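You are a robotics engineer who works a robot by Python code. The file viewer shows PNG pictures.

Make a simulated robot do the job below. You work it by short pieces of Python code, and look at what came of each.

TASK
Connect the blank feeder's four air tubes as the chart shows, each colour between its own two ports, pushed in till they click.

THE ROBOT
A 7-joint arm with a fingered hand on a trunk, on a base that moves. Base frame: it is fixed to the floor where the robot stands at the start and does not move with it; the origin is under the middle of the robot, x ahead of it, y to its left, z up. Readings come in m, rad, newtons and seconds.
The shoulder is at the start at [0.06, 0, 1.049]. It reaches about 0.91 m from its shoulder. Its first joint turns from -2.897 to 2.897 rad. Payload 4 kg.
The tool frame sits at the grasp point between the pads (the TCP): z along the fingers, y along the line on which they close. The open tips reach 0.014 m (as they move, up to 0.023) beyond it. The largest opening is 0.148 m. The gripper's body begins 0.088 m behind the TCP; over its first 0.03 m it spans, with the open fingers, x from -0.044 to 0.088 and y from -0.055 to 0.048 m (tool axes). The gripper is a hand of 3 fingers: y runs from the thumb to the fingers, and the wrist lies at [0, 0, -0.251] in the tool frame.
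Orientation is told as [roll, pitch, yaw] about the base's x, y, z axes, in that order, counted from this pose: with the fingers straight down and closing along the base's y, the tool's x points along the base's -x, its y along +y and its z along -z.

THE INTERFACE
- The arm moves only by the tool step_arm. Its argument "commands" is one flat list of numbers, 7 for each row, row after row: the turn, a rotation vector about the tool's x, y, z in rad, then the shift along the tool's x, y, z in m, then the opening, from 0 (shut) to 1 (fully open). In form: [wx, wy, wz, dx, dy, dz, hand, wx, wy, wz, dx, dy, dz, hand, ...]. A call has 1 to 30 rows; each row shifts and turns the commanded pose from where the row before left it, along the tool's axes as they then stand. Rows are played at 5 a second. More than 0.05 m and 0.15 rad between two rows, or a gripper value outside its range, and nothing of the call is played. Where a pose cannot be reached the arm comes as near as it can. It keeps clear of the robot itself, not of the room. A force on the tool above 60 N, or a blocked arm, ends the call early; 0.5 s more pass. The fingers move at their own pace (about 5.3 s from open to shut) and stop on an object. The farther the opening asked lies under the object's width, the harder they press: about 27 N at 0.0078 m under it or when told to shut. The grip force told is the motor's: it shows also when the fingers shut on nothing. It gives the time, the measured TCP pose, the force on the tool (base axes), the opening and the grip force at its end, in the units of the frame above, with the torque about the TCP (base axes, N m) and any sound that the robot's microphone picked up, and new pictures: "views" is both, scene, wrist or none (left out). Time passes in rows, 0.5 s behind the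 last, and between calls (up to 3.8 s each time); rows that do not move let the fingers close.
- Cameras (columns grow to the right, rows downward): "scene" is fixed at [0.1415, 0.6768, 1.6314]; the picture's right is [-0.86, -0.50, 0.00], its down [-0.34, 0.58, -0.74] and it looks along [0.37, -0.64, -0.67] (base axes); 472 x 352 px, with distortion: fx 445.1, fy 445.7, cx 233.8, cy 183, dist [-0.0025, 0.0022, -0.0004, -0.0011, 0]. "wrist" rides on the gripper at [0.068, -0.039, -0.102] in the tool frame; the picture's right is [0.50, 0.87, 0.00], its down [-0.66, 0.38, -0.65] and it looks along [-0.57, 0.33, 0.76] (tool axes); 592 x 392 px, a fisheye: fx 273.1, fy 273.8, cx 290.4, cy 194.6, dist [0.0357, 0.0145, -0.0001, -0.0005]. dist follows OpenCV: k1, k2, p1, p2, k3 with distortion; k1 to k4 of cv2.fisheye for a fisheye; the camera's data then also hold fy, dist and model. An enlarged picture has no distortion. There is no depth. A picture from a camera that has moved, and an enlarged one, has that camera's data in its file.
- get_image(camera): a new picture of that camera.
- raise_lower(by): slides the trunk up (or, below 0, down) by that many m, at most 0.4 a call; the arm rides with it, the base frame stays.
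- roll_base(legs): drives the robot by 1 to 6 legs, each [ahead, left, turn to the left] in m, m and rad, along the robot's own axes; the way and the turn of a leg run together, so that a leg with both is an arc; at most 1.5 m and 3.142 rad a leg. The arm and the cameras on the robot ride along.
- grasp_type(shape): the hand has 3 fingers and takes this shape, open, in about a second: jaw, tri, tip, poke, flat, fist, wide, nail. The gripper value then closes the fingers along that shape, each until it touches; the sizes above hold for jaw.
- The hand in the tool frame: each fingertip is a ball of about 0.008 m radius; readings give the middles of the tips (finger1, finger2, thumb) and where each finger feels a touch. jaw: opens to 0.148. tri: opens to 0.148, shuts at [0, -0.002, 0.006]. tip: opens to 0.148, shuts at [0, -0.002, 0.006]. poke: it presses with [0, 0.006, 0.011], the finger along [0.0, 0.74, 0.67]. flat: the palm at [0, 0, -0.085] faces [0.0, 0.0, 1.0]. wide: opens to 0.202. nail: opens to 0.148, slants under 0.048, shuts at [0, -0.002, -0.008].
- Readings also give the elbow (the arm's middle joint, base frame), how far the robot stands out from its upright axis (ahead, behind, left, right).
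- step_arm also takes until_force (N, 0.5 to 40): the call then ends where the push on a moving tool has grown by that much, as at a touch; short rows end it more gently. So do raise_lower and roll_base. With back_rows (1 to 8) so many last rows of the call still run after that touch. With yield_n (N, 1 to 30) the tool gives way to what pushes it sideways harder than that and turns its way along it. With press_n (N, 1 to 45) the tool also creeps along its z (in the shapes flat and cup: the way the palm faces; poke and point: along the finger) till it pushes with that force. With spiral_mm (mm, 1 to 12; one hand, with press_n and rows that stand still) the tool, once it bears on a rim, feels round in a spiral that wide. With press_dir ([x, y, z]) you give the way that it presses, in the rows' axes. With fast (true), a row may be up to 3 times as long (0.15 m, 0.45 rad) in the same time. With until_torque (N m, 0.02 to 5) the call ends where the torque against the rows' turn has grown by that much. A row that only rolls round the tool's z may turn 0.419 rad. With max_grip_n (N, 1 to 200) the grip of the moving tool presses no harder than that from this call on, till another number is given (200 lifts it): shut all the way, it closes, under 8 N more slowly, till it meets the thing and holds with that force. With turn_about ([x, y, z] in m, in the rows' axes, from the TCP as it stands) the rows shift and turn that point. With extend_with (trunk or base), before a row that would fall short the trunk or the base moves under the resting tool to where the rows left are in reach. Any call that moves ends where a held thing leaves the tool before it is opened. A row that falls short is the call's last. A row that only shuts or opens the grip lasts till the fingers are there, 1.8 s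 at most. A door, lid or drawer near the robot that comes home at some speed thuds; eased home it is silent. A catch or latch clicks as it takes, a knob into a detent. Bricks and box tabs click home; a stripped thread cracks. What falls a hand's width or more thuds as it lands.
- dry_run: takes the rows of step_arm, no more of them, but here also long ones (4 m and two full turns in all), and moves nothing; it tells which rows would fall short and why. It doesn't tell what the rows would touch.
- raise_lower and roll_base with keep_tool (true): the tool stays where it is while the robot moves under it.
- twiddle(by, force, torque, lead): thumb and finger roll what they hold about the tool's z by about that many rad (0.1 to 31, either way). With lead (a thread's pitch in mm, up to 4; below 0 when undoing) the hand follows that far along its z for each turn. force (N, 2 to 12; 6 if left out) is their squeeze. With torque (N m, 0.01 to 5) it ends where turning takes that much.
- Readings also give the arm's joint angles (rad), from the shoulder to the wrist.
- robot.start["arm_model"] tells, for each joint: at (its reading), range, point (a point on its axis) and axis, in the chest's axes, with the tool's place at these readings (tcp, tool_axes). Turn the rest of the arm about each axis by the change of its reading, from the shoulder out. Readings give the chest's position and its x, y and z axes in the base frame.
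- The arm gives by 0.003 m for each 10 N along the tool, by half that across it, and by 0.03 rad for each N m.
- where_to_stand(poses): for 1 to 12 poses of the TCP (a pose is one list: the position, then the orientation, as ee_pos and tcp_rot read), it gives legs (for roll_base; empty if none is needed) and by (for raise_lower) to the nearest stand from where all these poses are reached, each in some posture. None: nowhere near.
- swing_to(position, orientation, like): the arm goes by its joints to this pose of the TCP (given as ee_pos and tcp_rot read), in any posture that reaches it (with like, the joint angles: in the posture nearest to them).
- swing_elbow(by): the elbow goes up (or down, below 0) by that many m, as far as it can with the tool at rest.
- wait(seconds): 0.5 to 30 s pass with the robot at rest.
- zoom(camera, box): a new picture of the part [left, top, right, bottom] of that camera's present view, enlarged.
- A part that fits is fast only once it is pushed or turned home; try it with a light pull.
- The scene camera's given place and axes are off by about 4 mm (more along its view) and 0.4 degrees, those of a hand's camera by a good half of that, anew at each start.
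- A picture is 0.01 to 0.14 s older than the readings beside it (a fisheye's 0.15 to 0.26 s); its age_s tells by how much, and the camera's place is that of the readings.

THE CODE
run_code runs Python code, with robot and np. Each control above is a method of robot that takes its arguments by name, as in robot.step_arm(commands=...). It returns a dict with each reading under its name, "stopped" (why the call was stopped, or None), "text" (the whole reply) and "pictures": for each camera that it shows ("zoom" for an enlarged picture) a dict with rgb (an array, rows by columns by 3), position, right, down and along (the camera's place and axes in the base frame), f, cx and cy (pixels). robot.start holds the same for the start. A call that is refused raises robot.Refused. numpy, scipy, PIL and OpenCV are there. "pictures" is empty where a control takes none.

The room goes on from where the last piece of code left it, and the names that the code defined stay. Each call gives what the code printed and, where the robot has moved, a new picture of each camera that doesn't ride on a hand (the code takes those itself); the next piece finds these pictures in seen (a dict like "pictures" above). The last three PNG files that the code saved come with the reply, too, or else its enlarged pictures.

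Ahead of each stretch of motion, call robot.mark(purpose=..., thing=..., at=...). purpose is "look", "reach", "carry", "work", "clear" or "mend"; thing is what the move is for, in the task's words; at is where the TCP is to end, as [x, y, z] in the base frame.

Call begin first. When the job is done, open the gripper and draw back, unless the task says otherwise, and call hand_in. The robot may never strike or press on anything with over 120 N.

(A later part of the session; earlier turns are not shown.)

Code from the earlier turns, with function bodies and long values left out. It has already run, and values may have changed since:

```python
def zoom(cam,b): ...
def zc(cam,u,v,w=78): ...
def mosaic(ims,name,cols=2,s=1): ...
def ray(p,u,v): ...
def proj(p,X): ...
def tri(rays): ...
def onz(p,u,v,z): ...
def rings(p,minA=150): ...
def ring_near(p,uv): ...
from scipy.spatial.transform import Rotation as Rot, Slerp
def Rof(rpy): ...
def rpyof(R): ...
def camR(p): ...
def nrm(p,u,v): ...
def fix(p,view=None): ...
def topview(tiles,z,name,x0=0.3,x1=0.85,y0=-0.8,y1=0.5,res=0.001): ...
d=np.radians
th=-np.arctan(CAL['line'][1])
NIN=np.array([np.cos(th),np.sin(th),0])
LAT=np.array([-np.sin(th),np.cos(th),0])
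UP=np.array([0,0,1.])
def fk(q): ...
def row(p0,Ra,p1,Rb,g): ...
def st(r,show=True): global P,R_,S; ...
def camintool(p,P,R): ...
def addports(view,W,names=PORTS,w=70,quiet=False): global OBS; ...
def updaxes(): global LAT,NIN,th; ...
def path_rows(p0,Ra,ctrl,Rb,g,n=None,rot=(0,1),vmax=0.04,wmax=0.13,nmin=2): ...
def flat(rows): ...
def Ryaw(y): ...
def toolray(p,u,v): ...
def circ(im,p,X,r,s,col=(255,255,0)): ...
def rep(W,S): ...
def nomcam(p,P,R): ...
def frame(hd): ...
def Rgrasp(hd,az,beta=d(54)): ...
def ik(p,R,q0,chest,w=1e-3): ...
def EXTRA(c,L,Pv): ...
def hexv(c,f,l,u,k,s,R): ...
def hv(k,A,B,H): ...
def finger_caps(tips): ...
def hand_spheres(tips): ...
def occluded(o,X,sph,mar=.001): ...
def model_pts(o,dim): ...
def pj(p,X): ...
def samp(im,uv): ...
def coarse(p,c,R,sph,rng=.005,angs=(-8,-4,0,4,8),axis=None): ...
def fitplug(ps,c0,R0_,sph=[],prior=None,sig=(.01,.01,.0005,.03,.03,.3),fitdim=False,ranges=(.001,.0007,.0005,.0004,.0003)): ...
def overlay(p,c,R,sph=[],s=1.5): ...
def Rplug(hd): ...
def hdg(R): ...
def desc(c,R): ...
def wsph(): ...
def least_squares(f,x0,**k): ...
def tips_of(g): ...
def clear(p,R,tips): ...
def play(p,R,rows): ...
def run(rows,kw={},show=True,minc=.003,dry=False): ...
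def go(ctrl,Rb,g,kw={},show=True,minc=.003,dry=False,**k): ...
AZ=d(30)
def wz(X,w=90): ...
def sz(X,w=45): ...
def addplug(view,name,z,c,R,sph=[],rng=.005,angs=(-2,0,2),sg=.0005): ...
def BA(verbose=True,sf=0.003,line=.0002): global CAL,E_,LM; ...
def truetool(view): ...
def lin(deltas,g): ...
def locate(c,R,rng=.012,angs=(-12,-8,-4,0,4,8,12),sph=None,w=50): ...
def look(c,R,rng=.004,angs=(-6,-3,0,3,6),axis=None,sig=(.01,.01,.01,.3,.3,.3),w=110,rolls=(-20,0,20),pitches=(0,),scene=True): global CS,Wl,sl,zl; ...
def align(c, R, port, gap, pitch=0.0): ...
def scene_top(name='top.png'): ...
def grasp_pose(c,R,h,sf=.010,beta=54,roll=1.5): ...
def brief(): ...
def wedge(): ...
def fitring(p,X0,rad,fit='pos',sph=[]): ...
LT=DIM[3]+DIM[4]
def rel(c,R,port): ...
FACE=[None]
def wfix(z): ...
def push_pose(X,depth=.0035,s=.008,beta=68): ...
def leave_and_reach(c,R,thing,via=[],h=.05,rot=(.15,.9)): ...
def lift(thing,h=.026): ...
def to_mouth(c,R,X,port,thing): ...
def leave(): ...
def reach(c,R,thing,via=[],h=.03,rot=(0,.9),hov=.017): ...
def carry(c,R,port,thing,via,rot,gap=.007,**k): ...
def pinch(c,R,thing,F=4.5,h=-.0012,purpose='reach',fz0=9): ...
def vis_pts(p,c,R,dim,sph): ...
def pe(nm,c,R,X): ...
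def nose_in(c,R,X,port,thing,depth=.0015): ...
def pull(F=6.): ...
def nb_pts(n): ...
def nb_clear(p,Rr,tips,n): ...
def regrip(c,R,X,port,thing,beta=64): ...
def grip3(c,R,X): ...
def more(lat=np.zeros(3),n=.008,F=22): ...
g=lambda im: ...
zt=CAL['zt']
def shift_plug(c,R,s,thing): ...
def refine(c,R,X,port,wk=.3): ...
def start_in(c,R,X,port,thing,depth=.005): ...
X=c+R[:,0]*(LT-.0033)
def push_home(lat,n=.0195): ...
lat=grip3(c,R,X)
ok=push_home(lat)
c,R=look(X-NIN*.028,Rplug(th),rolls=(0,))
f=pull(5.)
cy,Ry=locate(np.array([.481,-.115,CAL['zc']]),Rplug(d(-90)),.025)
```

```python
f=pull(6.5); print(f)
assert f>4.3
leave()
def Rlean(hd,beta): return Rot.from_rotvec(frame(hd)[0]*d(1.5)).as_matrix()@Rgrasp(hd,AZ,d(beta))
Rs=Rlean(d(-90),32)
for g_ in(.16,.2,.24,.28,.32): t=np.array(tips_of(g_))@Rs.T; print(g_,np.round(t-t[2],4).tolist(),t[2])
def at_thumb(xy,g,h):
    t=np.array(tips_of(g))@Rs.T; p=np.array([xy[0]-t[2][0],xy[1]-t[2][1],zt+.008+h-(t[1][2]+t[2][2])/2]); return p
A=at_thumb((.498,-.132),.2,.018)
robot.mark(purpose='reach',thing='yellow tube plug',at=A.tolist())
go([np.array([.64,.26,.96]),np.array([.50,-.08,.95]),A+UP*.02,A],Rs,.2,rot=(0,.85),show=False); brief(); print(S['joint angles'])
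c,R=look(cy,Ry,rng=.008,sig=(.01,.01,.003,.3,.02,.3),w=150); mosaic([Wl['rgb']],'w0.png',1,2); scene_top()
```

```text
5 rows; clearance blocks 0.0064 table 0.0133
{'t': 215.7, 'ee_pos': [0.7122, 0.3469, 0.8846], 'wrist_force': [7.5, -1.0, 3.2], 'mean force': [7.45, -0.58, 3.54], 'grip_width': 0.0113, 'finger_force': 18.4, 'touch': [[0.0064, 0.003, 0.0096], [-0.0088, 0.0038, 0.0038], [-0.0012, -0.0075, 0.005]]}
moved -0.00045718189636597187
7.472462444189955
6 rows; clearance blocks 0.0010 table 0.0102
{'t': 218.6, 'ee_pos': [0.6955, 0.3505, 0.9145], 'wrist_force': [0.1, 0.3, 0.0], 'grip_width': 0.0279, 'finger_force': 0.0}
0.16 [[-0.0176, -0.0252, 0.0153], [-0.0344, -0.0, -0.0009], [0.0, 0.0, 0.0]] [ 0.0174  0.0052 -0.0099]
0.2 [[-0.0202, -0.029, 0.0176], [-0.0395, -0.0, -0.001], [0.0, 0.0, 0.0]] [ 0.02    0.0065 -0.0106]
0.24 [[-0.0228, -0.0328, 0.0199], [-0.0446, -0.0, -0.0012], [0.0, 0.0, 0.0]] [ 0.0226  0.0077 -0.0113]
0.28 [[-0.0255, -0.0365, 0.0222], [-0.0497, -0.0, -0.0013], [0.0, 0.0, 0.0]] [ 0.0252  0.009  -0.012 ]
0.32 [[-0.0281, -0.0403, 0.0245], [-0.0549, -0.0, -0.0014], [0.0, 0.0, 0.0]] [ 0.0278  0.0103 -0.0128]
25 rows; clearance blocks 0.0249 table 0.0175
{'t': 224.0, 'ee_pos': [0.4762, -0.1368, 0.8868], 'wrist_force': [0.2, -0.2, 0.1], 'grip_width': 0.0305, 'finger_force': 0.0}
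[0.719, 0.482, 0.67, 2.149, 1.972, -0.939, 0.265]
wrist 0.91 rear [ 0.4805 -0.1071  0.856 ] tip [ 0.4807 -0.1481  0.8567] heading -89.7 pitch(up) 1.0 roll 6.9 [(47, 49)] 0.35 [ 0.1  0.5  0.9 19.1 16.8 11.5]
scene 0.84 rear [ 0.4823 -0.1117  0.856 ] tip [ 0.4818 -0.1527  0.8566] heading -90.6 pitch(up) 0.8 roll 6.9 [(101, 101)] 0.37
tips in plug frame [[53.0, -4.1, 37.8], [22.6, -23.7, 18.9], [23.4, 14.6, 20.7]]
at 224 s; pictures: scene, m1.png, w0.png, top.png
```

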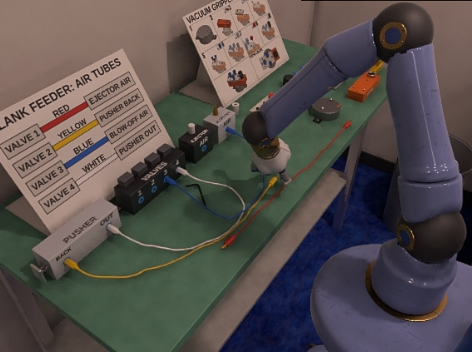

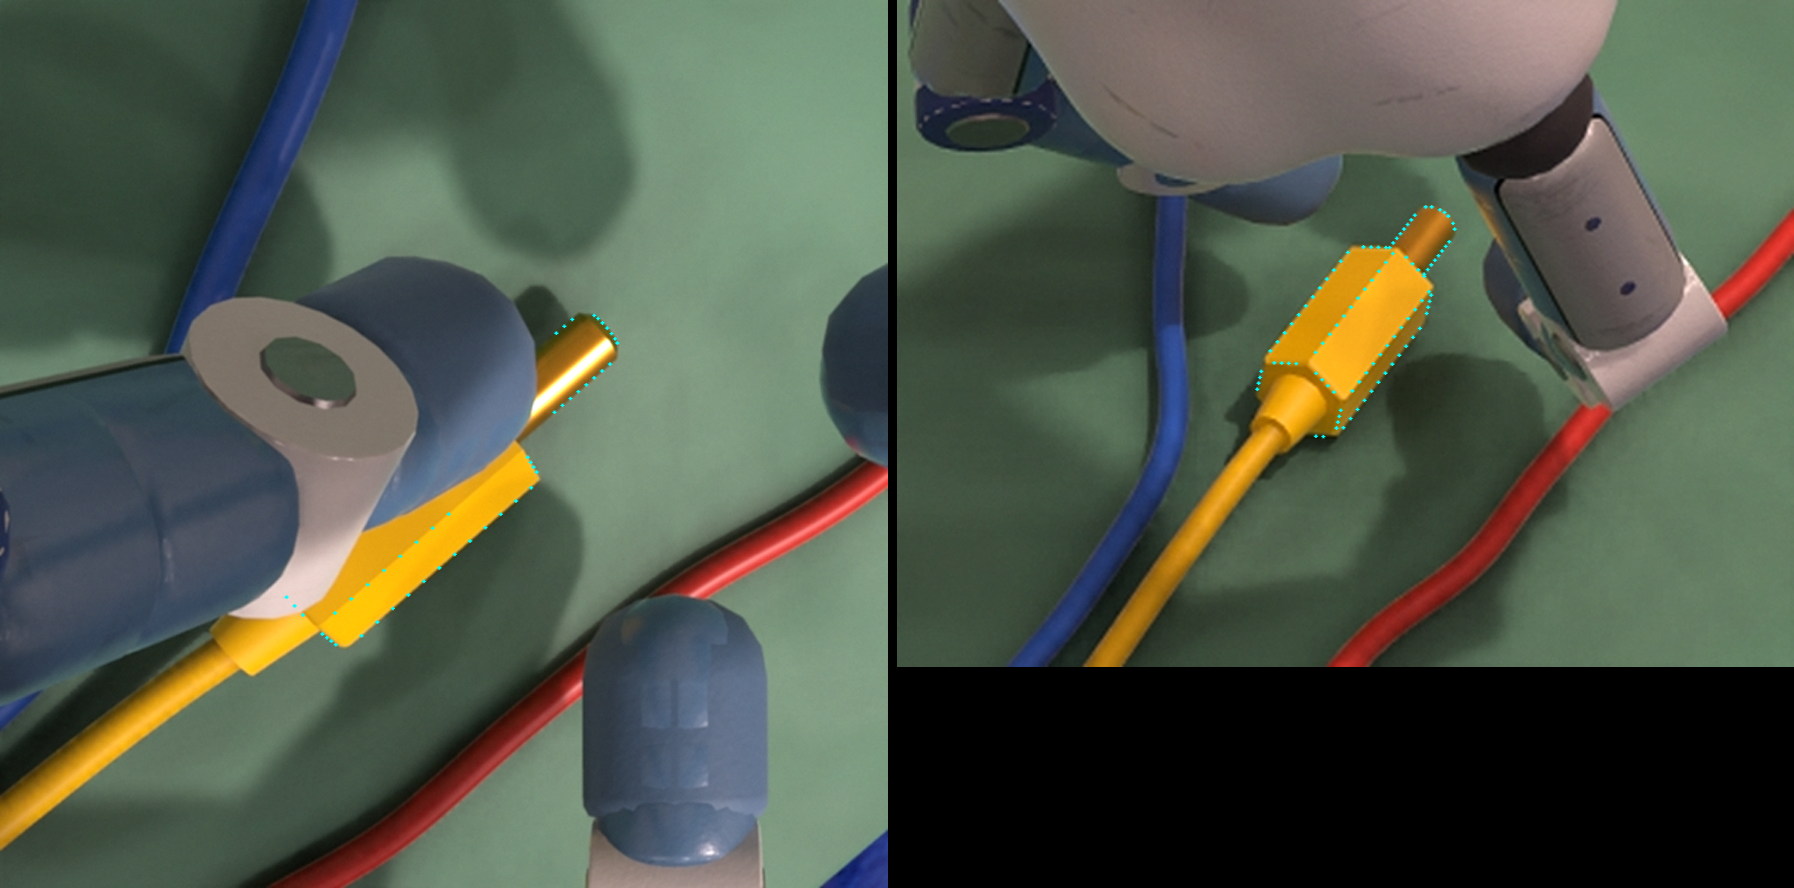

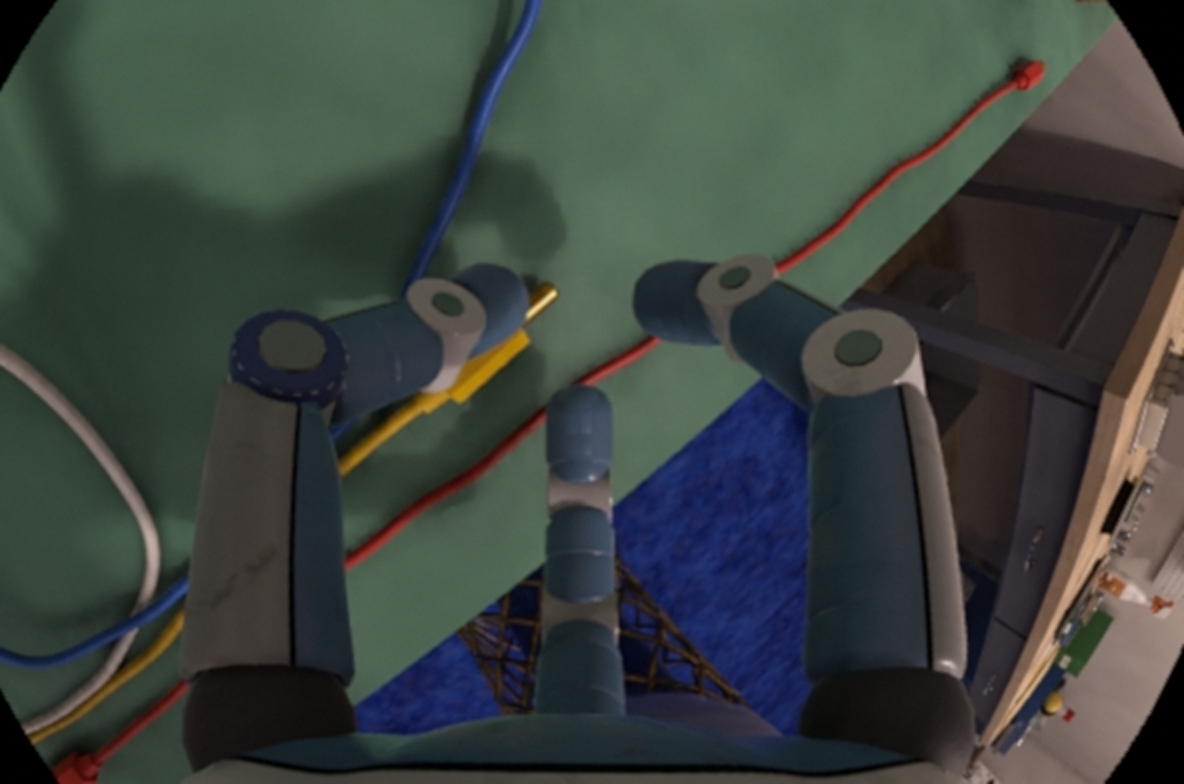

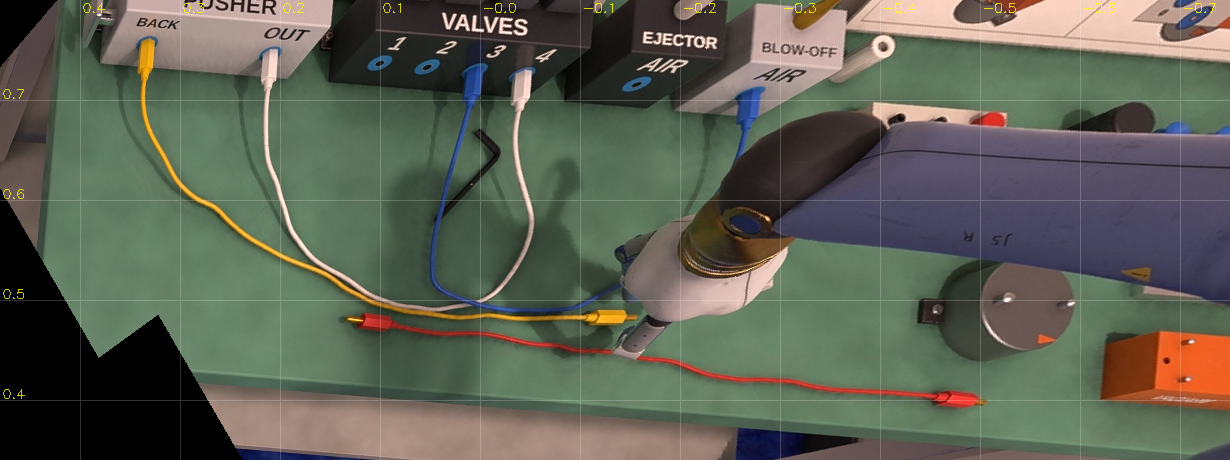

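```python
Rs=R_.copy()
way=[((.4957,-.130),.2,.010),((.496,-.129),.2,.003),((.4955,-.127),.2,.001),((.492,-.122),.235,.001),((.487,-.119),.26,.001),((.481,-.118),.29,.001),((.476,-.118),.29,.001),((.474,-.118),.29,.001)]
ps=[P]+[at_thumb(*w) for w in way]
robot.mark(purpose='reach',thing='yellow tube plug',at=ps[-1].tolist())
rows=[lin([ps[i+1]-ps[i]],way[i][1])[0] for i in range(len(way))]
run(rows,show=False); brief()
c,R=look(c+[-.02,0,0],R,rng=.01,angs=(-20,-15,-10,-5,0,5,10),sig=(.01,.01,.003,.3,.02,.3),w=150); mosaic([Wl['rgb']],'w0.png',1,2); scene_top()
```

```text
8 rows; clearance blocks 0.1482 table 0.0003
{'t': 226.0, 'ee_pos': [0.449, -0.1275, 0.8739], 'wrist_force': [-0.1, -0.4, 0.9], 'grip_width': 0.0434, 'finger_force': 0.0}
wrist 0.85 rear [ 0.4623 -0.1038  0.8575] tip [ 0.4563 -0.1444  0.8584] heading -98.3 pitch(up) 1.2 roll 29.2 [(89, 89)] 0.31 [ 0.2  0.6  0.5 10.2  8.5 11. ]
scene 0.91 rear [ 0.462  -0.1053  0.8577] tip [ 0.4545 -0.1456  0.8593] heading -100.5 pitch(up) 2.2 roll 29.6 [(44, 44)] 0.38
tips in plug frame [[53.5, -7.2, 26.0], [20.6, -36.1, 3.0], [12.3, 13.5, 5.0]]
at 226 s; pictures: scene, m1.png, w0.png, top.png
```

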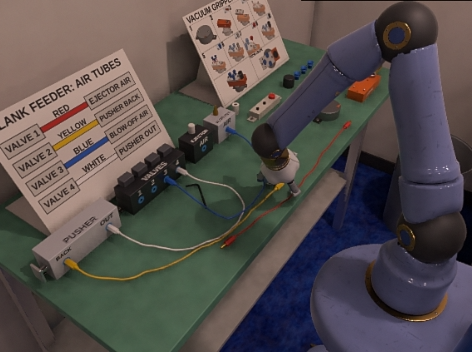

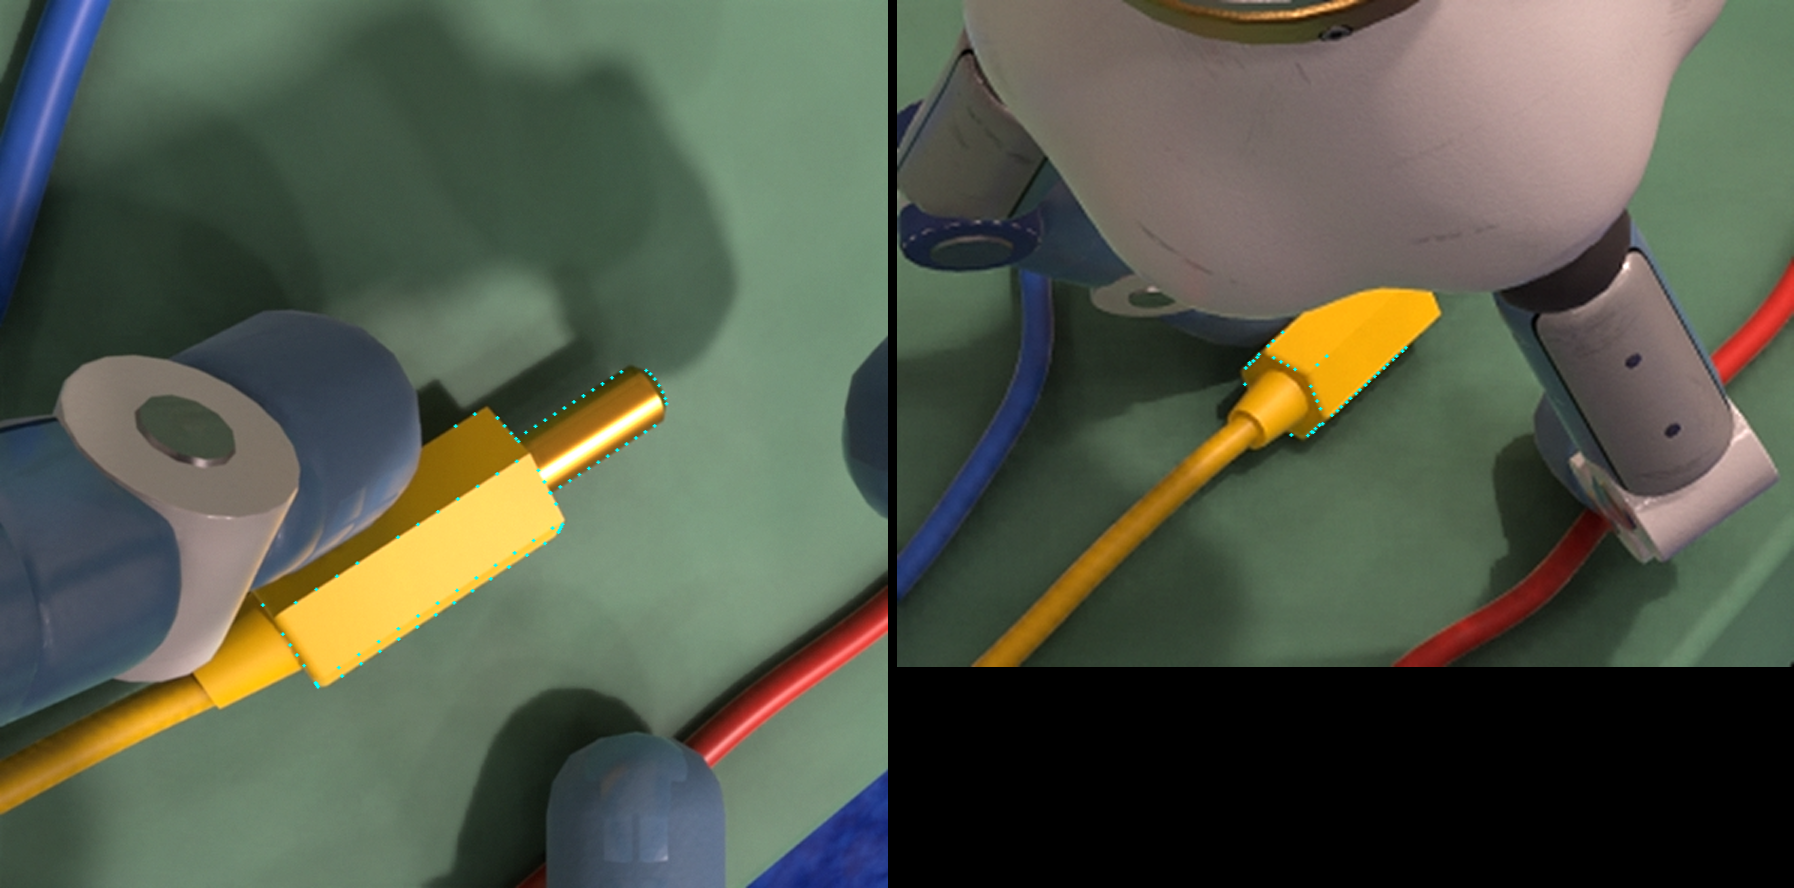

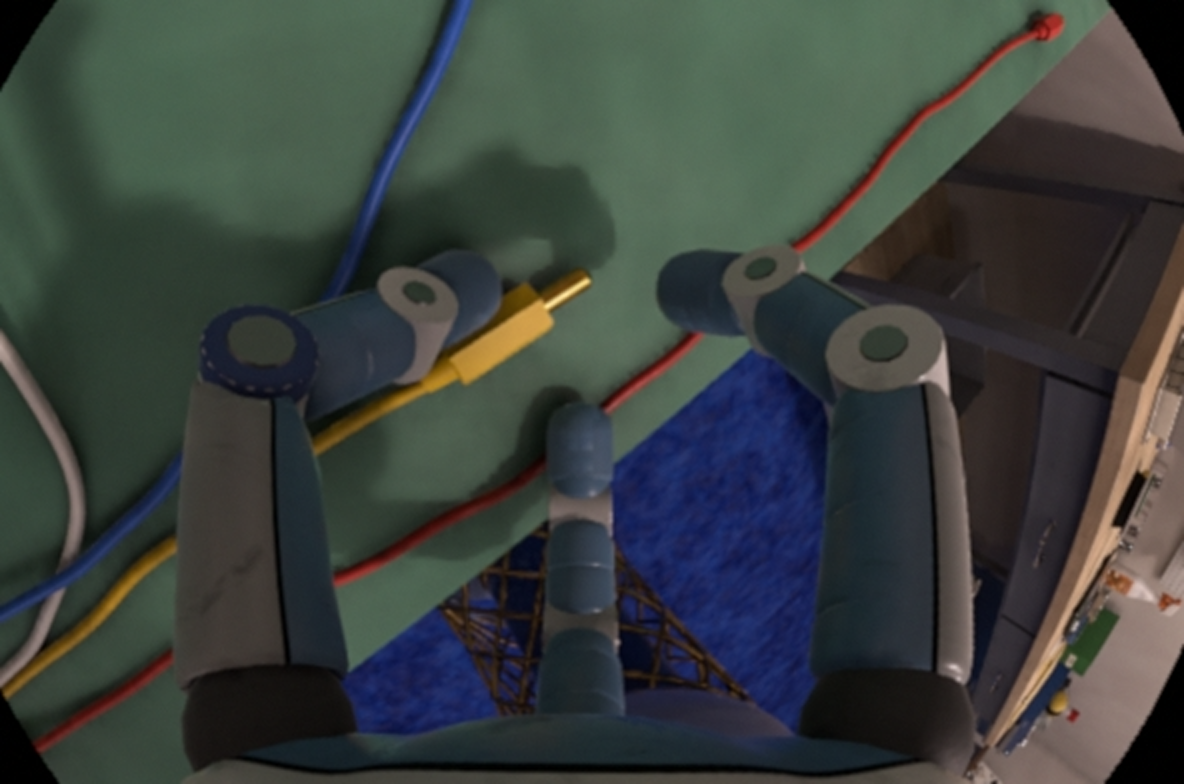

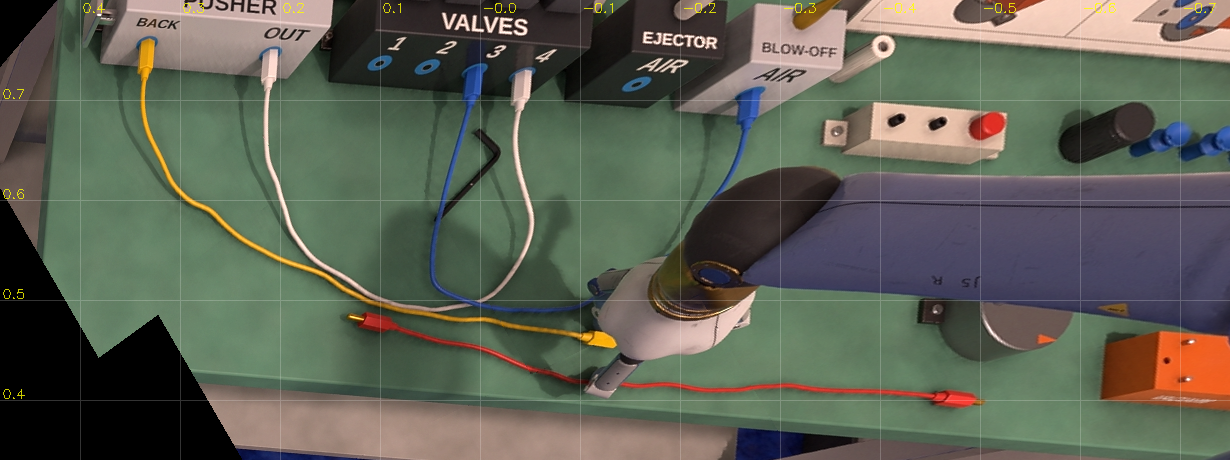

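```python
tg,Rg=grasp_pose(c,R,.008)
robot.mark(purpose='reach',thing='yellow tube plug',at=tg.tolist())
ez=lambda t:t-0.75*np.sin(2*np.pi*t)/(2*np.pi)
run(path_rows(P,R_,[(P+tg)/2+UP*.004+[.002,0,0],tg],Rg,lambda t:.29-.13*ez(t),n=5),dict(max_grip_n=9),show=False); brief(); print(S['joint angles'])
c,R=look(c,R,rng=.006,sig=(.01,.01,.003,.3,.02,.3),w=150); mosaic([Wl['rgb']],'w0.png',1,2)
```

```text
5 rows; clearance blocks 0.1521 table 0.0007
{'t': 227.5, 'ee_pos': [0.461, -0.1121, 0.8767], 'wrist_force': [-0.2, 0.9, 0.2], 'grip_width': 0.0245, 'finger_force': 0.1}
[0.367, 0.693, 0.55, 2.107, 1.85, -1.372, 0.73]
wrist 0.87 rear [ 0.4645 -0.1025  0.8571] tip [ 0.4583 -0.143   0.8579] heading -98.7 pitch(up) 1.1 roll 68.3 [(82, 83)] 0.37 [ 0.4  0.9  0.2 12.8  3.2 11. ]
scene 0.79 rear [ 0.4647 -0.1061  0.8571] tip [ 0.4584 -0.1466  0.8575] heading -98.9 pitch(up) 0.6 roll 69.2 [(47, 47)] 0.4
tips in plug frame [[26.1, -2.4, 32.1], [9.0, -18.0, 7.7], [9.4, 15.6, 8.9]]
at 227 s; pictures: scene, m1.png, w0.png
```

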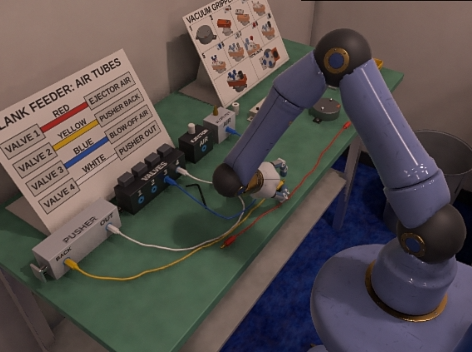

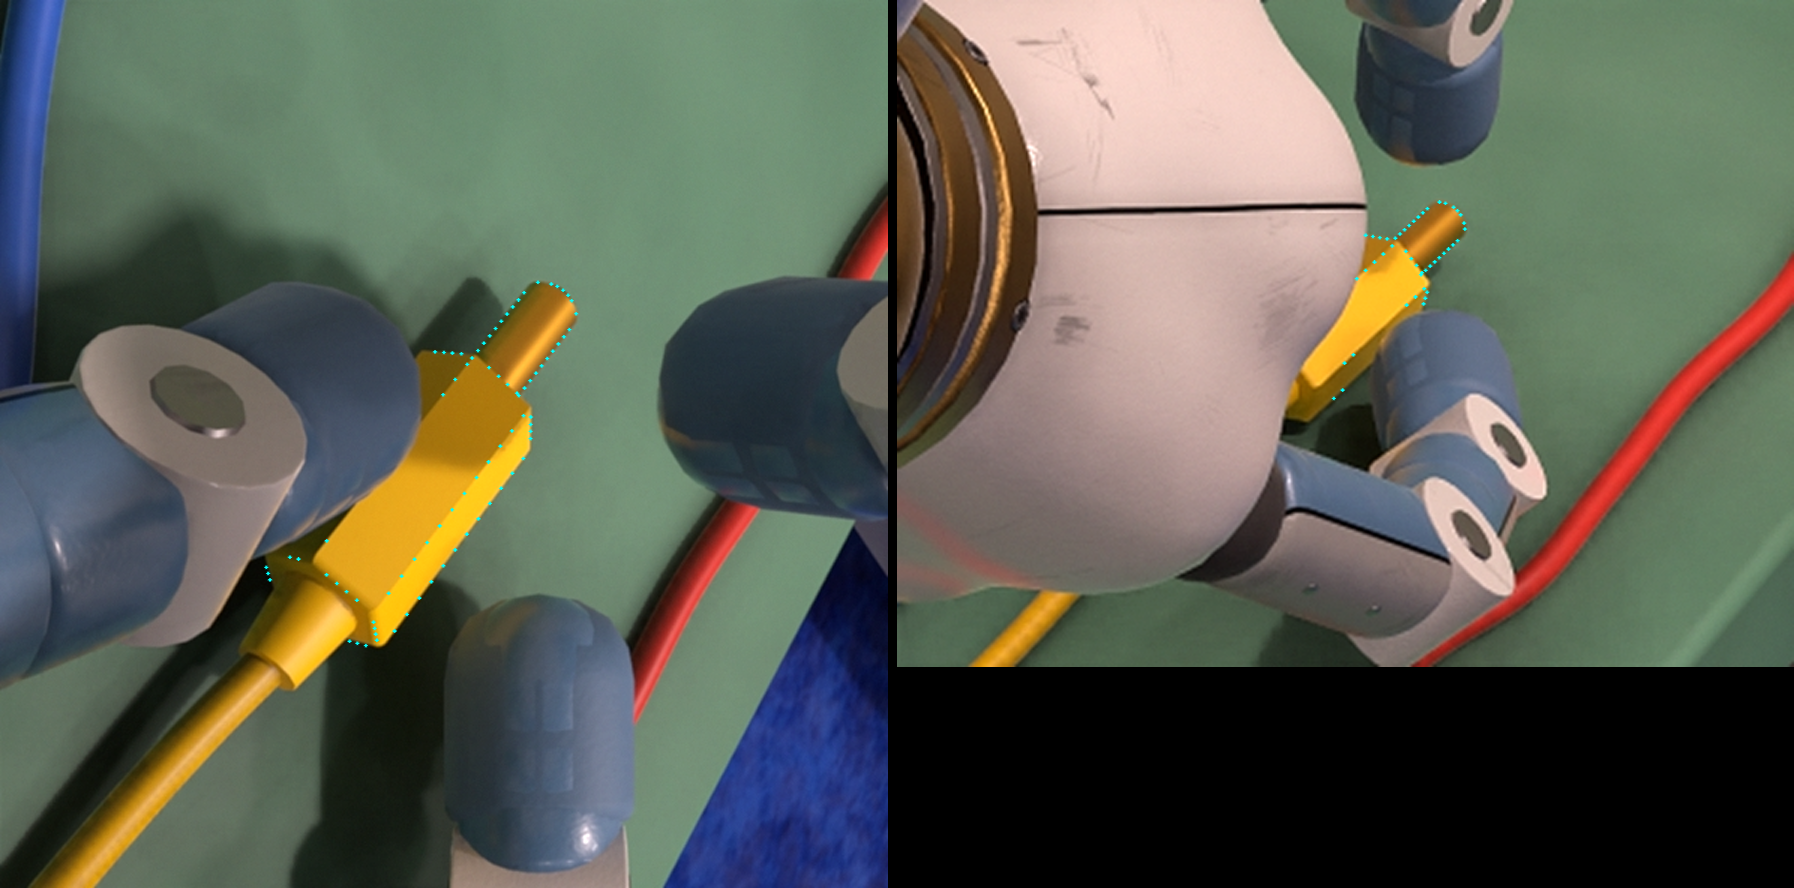

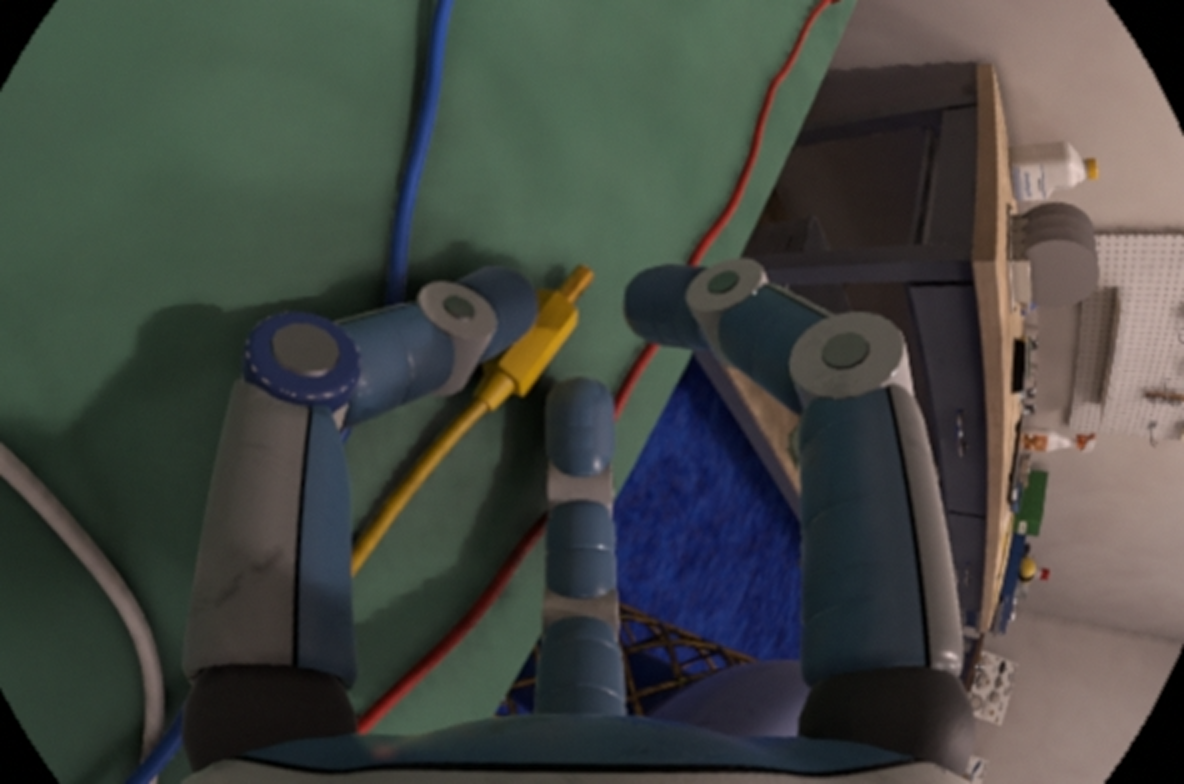

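```python
R=R@Rot.from_rotvec([d(-60),0,0]).as_matrix()
ct,Rt_=pinch(c,R,'yellow tube plug')
lift('yellow tube plug')
c,R=look(P+R_@ct,R_@Rt_)
```

```text
7 rows; clearance blocks 0.1468 table -0.0051
{'t': 229.0, 'ee_pos': [0.462, -0.113, 0.8676], 'wrist_force': [0.8, -0.8, 6.7], 'mean force': [1.45, -0.67, 7.52], 'grip_width': 0.0195, 'finger_force': 1.2, 'touch': [None, [-0.0179, 0.0067, 0.0083], [-0.005, -0.0152, 0.0131]]}
press more 0.0005920000000000002
6 rows; clearance blocks 0.1478 table -0.0036
{'t': 230.3, 'ee_pos': [0.4628, -0.1143, 0.866], 'wrist_force': [1.1, 0.4, 4.9], 'mean force': [1.36, 0.24, 4.42], 'grip_width': 0.0185, 'finger_force': 4.3, 'touch': [None, [-0.0114, 0.0029, 0.0061], [-0.0045, -0.0125, 0.0097]]}
5 rows; clearance blocks 0.1475 table -0.0019
{'t': 231.7, 'ee_pos': [0.4623, -0.1141, 0.8919], 'wrist_force': [-0.5, 0.2, -0.9], 'grip_width': 0.0172, 'finger_force': 3.3, 'touch': [None, [-0.011, 0.002, 0.0055], [-0.0039, -0.0106, 0.0054]]}
wedge half-angle 11.0
wrist 0.86 rear [ 0.4627 -0.104   0.8797] tip [ 0.4567 -0.1445  0.8807] heading -98.5 pitch(up) 1.4 roll 14.4 [(54, 57)] 0.33 [ 0.5  0.7  0.8 22.1  9.5  9.5]
scene 0.80 rear [ 0.465  -0.1078  0.8798] tip [ 0.4579 -0.1481  0.8802] heading -100.0 pitch(up) 0.5 roll 16.6 [(24, 26)] 0.44
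tips in plug frame [[20.5, 0.2, 18.9], [10.1, -12.7, 2.4], [10.0, 14.0, 3.9]]
at 232 s; pictures: scene, m1.png
```

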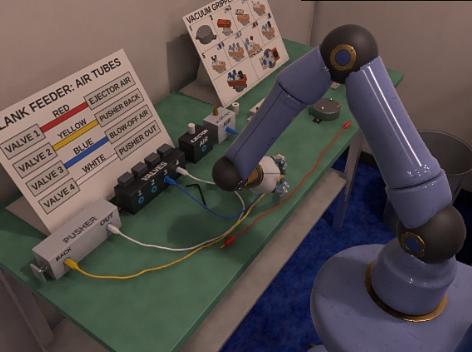

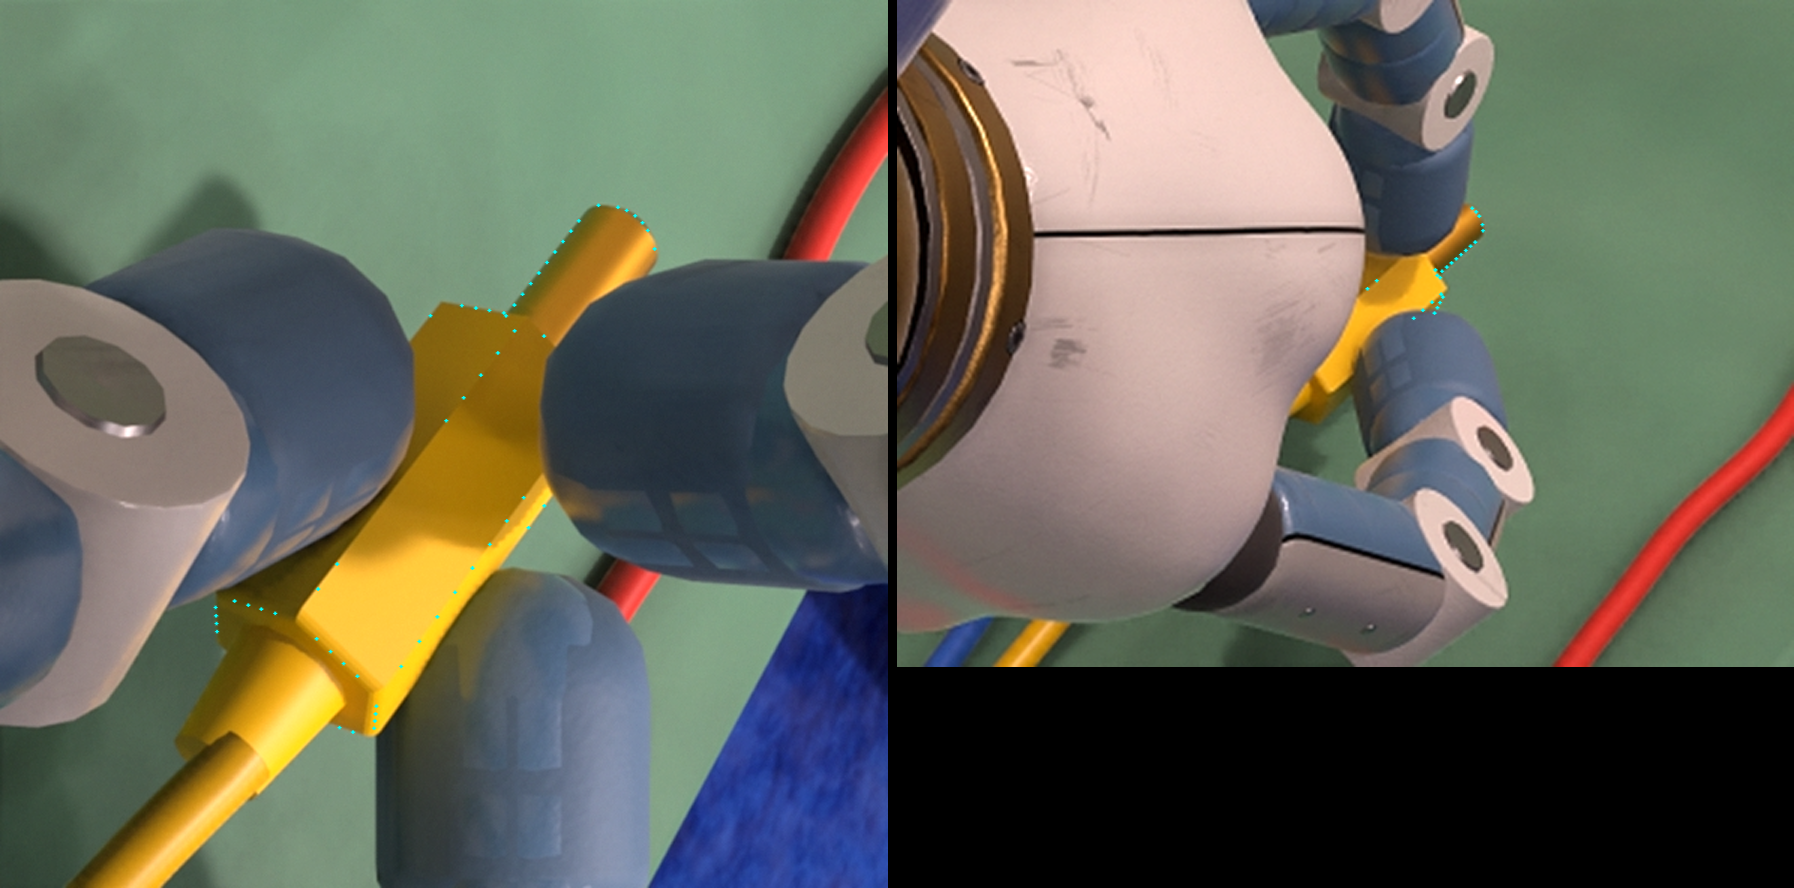

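```python
c,R,X=carry(c,R,'v2','yellow tube plug',lambda tg:[np.array([.535,-.085,.92]),np.array([.615,-.01,.922]),tg-NIN*.04-LAT*.002+UP*.014],(0,.9),gap=.005,vmax=.02)
c,R=refine(c,R,X,'v2')
```

```text
28 rows; clearance blocks 0.0160 table 0.0212
{'t': 237.6, 'ee_pos': [0.6771, 0.0778, 0.8909], 'wrist_force': [0.4, -0.4, -0.4], 'grip_width': 0.0171, 'finger_force': 2.6, 'touch': [None, [-0.0101, 0.0023, 0.0071], [-0.0042, -0.0084, 0.0051]]}
wedge half-angle 8.8
[0.464, 0.661, 0.679, 2.143, 0.63, -0.639, 0.316]
wrist 0.80 rear [0.6667 0.0774 0.8794] tip [0.7076 0.0744 0.8798] heading -4.3 pitch(up) 0.6 roll 14.0 [(58, 60)] 0.34 [ 0.5  0.7  0.7 19.1  9.   9.7]
scene 0.82 rear [0.6686 0.0751 0.8795] tip [0.7094 0.0713 0.8793] heading -5.3 pitch(up) -0.4 roll 12.8 [(16, 23)] 0.47
tips in plug frame [[21.0, 0.3, 18.0], [10.2, -13.4, 2.5], [10.2, 14.1, 3.3]]
ring [0.7146 0.0747 0.88  ] 91 rms 0.17 | tip-port: in -7.0 left -0.9 up -0.2 mm, yaw 0.5 pitch 0.6
  pinch-centred: in -8.1 left 0.4 up 1.8, yaw 0.5 pitch 0.6
  stereo [(60, 61), (18, 25)] rms 0.52: in -7.3 left -0.7 up 0.0, yaw 0.3 pitch 0.2
  USED: in -7.4 left -0.5 up 0.4, yaw 0.5 pitch 0.6
at 238 s; pictures: scene, w0.png, top.png, m1.png
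```

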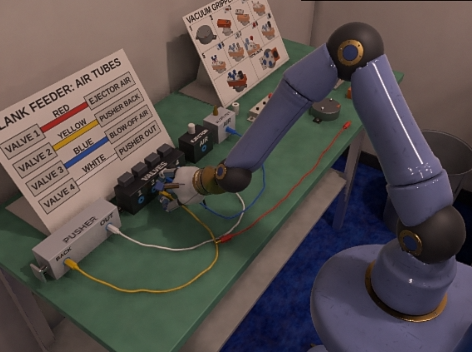

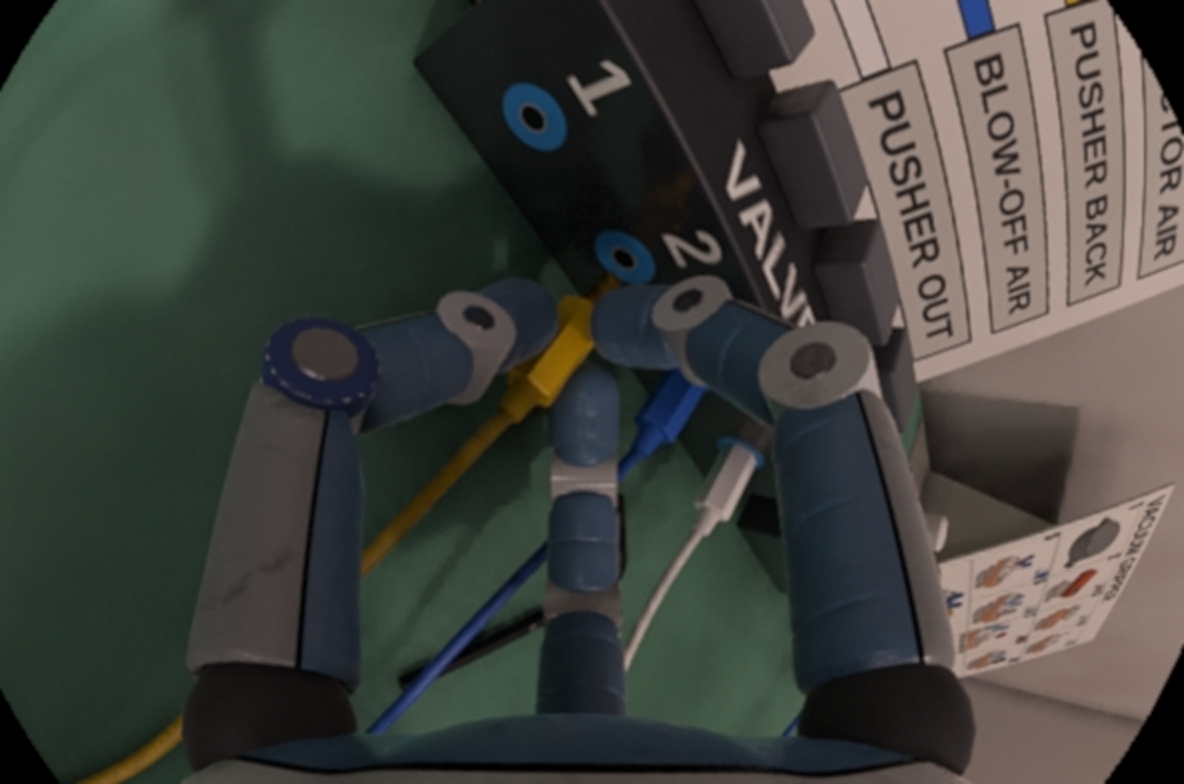

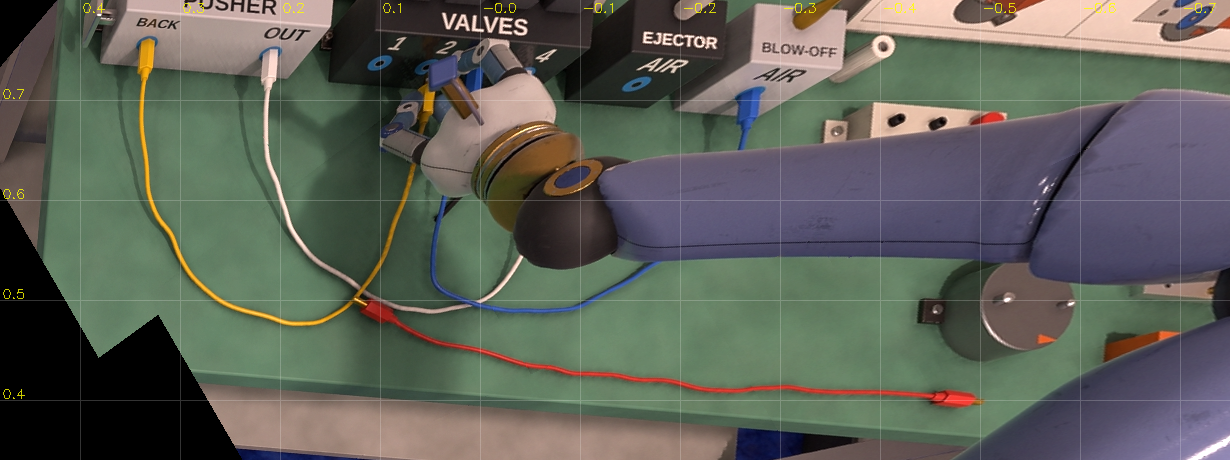

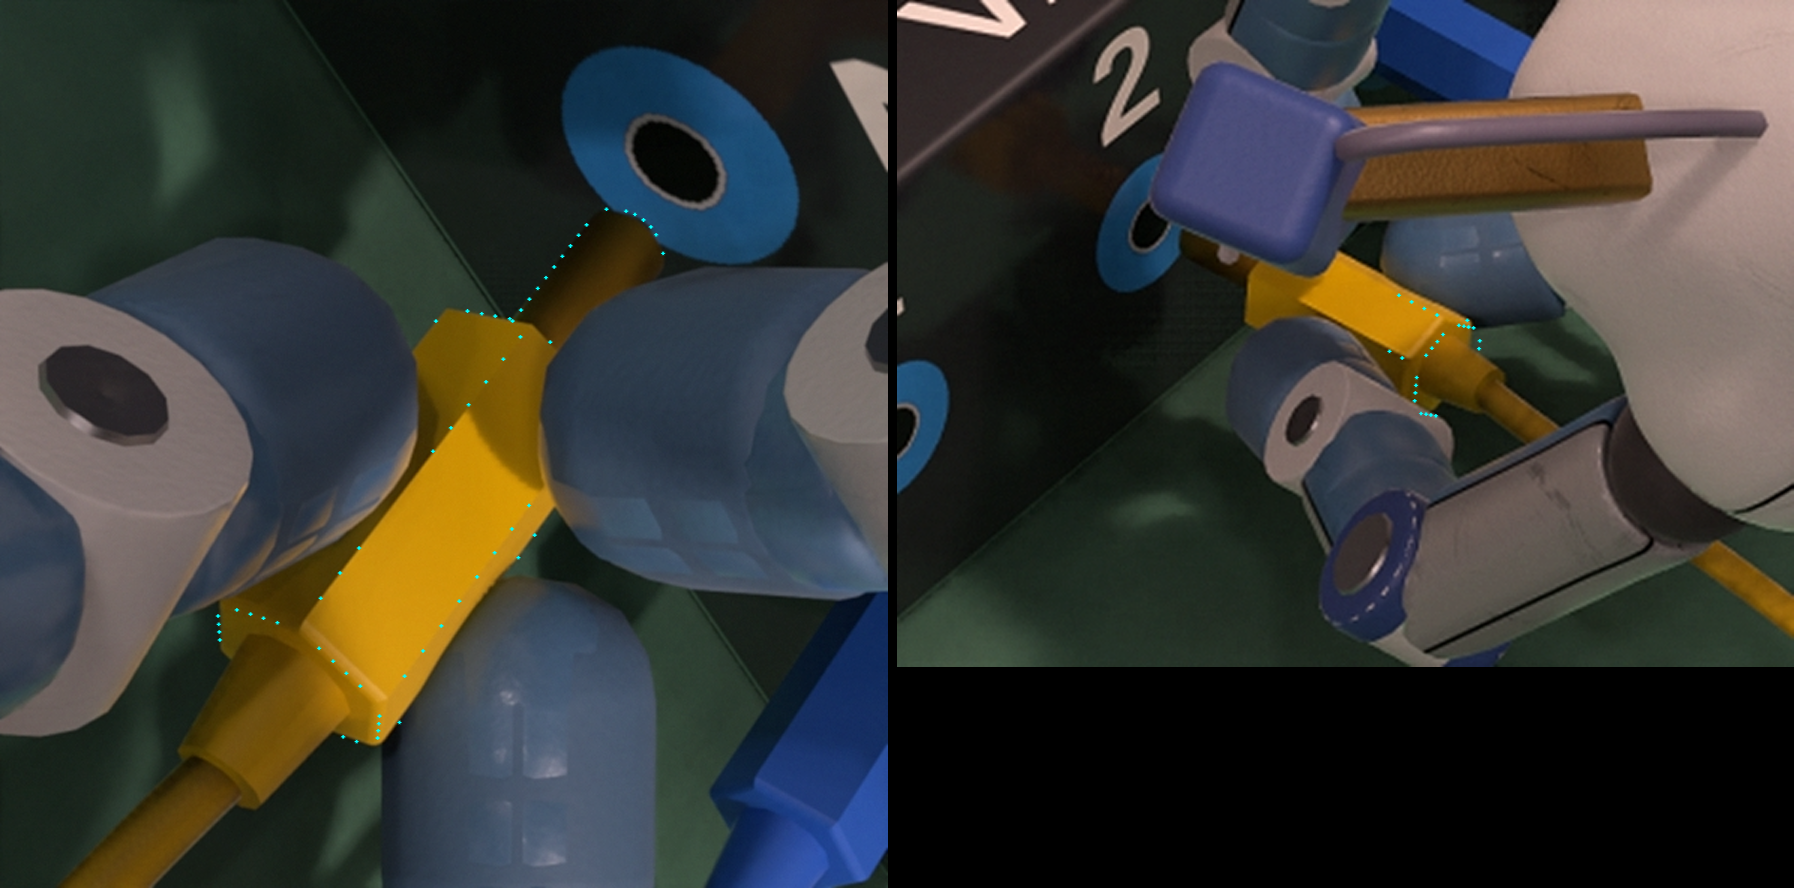

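```python
c,R,X=to_mouth(c,R,X,'v2','yellow tube plug')
c,R=refine(c,R,X,'v2')
```

```text
3 rows; clearance blocks 0.0114 table 0.0207
{'t': 238.5, 'ee_pos': [0.6821, 0.0792, 0.8917], 'wrist_force': [-0.2, 0.0, 0.3], 'grip_width': 0.0171, 'finger_force': 2.8, 'touch': [None, [-0.01, 0.0031, 0.0062], [-0.0037, -0.0091, 0.0055]]}
wrist 0.81 rear [0.6715 0.079  0.8803] tip [0.7124 0.0757 0.8804] heading -4.7 pitch(up) 0.2 roll 14.6 [(60, 61)] 0.31 [ 0.5  0.7  0.6 16.8  8.4  9.6]
scene 0.81 rear [0.6729 0.0771 0.8805] tip [0.7136 0.0722 0.8789] heading -6.9 pitch(up) -2.2 roll 14.5 [(22, 29)] 0.54
tips in plug frame [[21.2, 0.1, 17.8], [10.3, -13.4, 2.3], [10.3, 14.0, 3.2]]
ring [0.7124 0.076  0.8811] 67 rms 0.16 | tip-port: in -0.1 left -0.4 up -0.7 mm, yaw 0.0 pitch 0.2
  pinch-centred: in -1.0 left 0.8 up 1.2, yaw 0.0 pitch 0.2
  stereo [(59, 60), (20, 27)] rms 0.41: in 0.1 left -0.5 up -0.8, yaw 0.2 pitch 0.4
  USED: in -0.1 left -0.2 up -0.5, yaw 0.1 pitch 0.3
at 239 s; pictures: scene, m1.png
```

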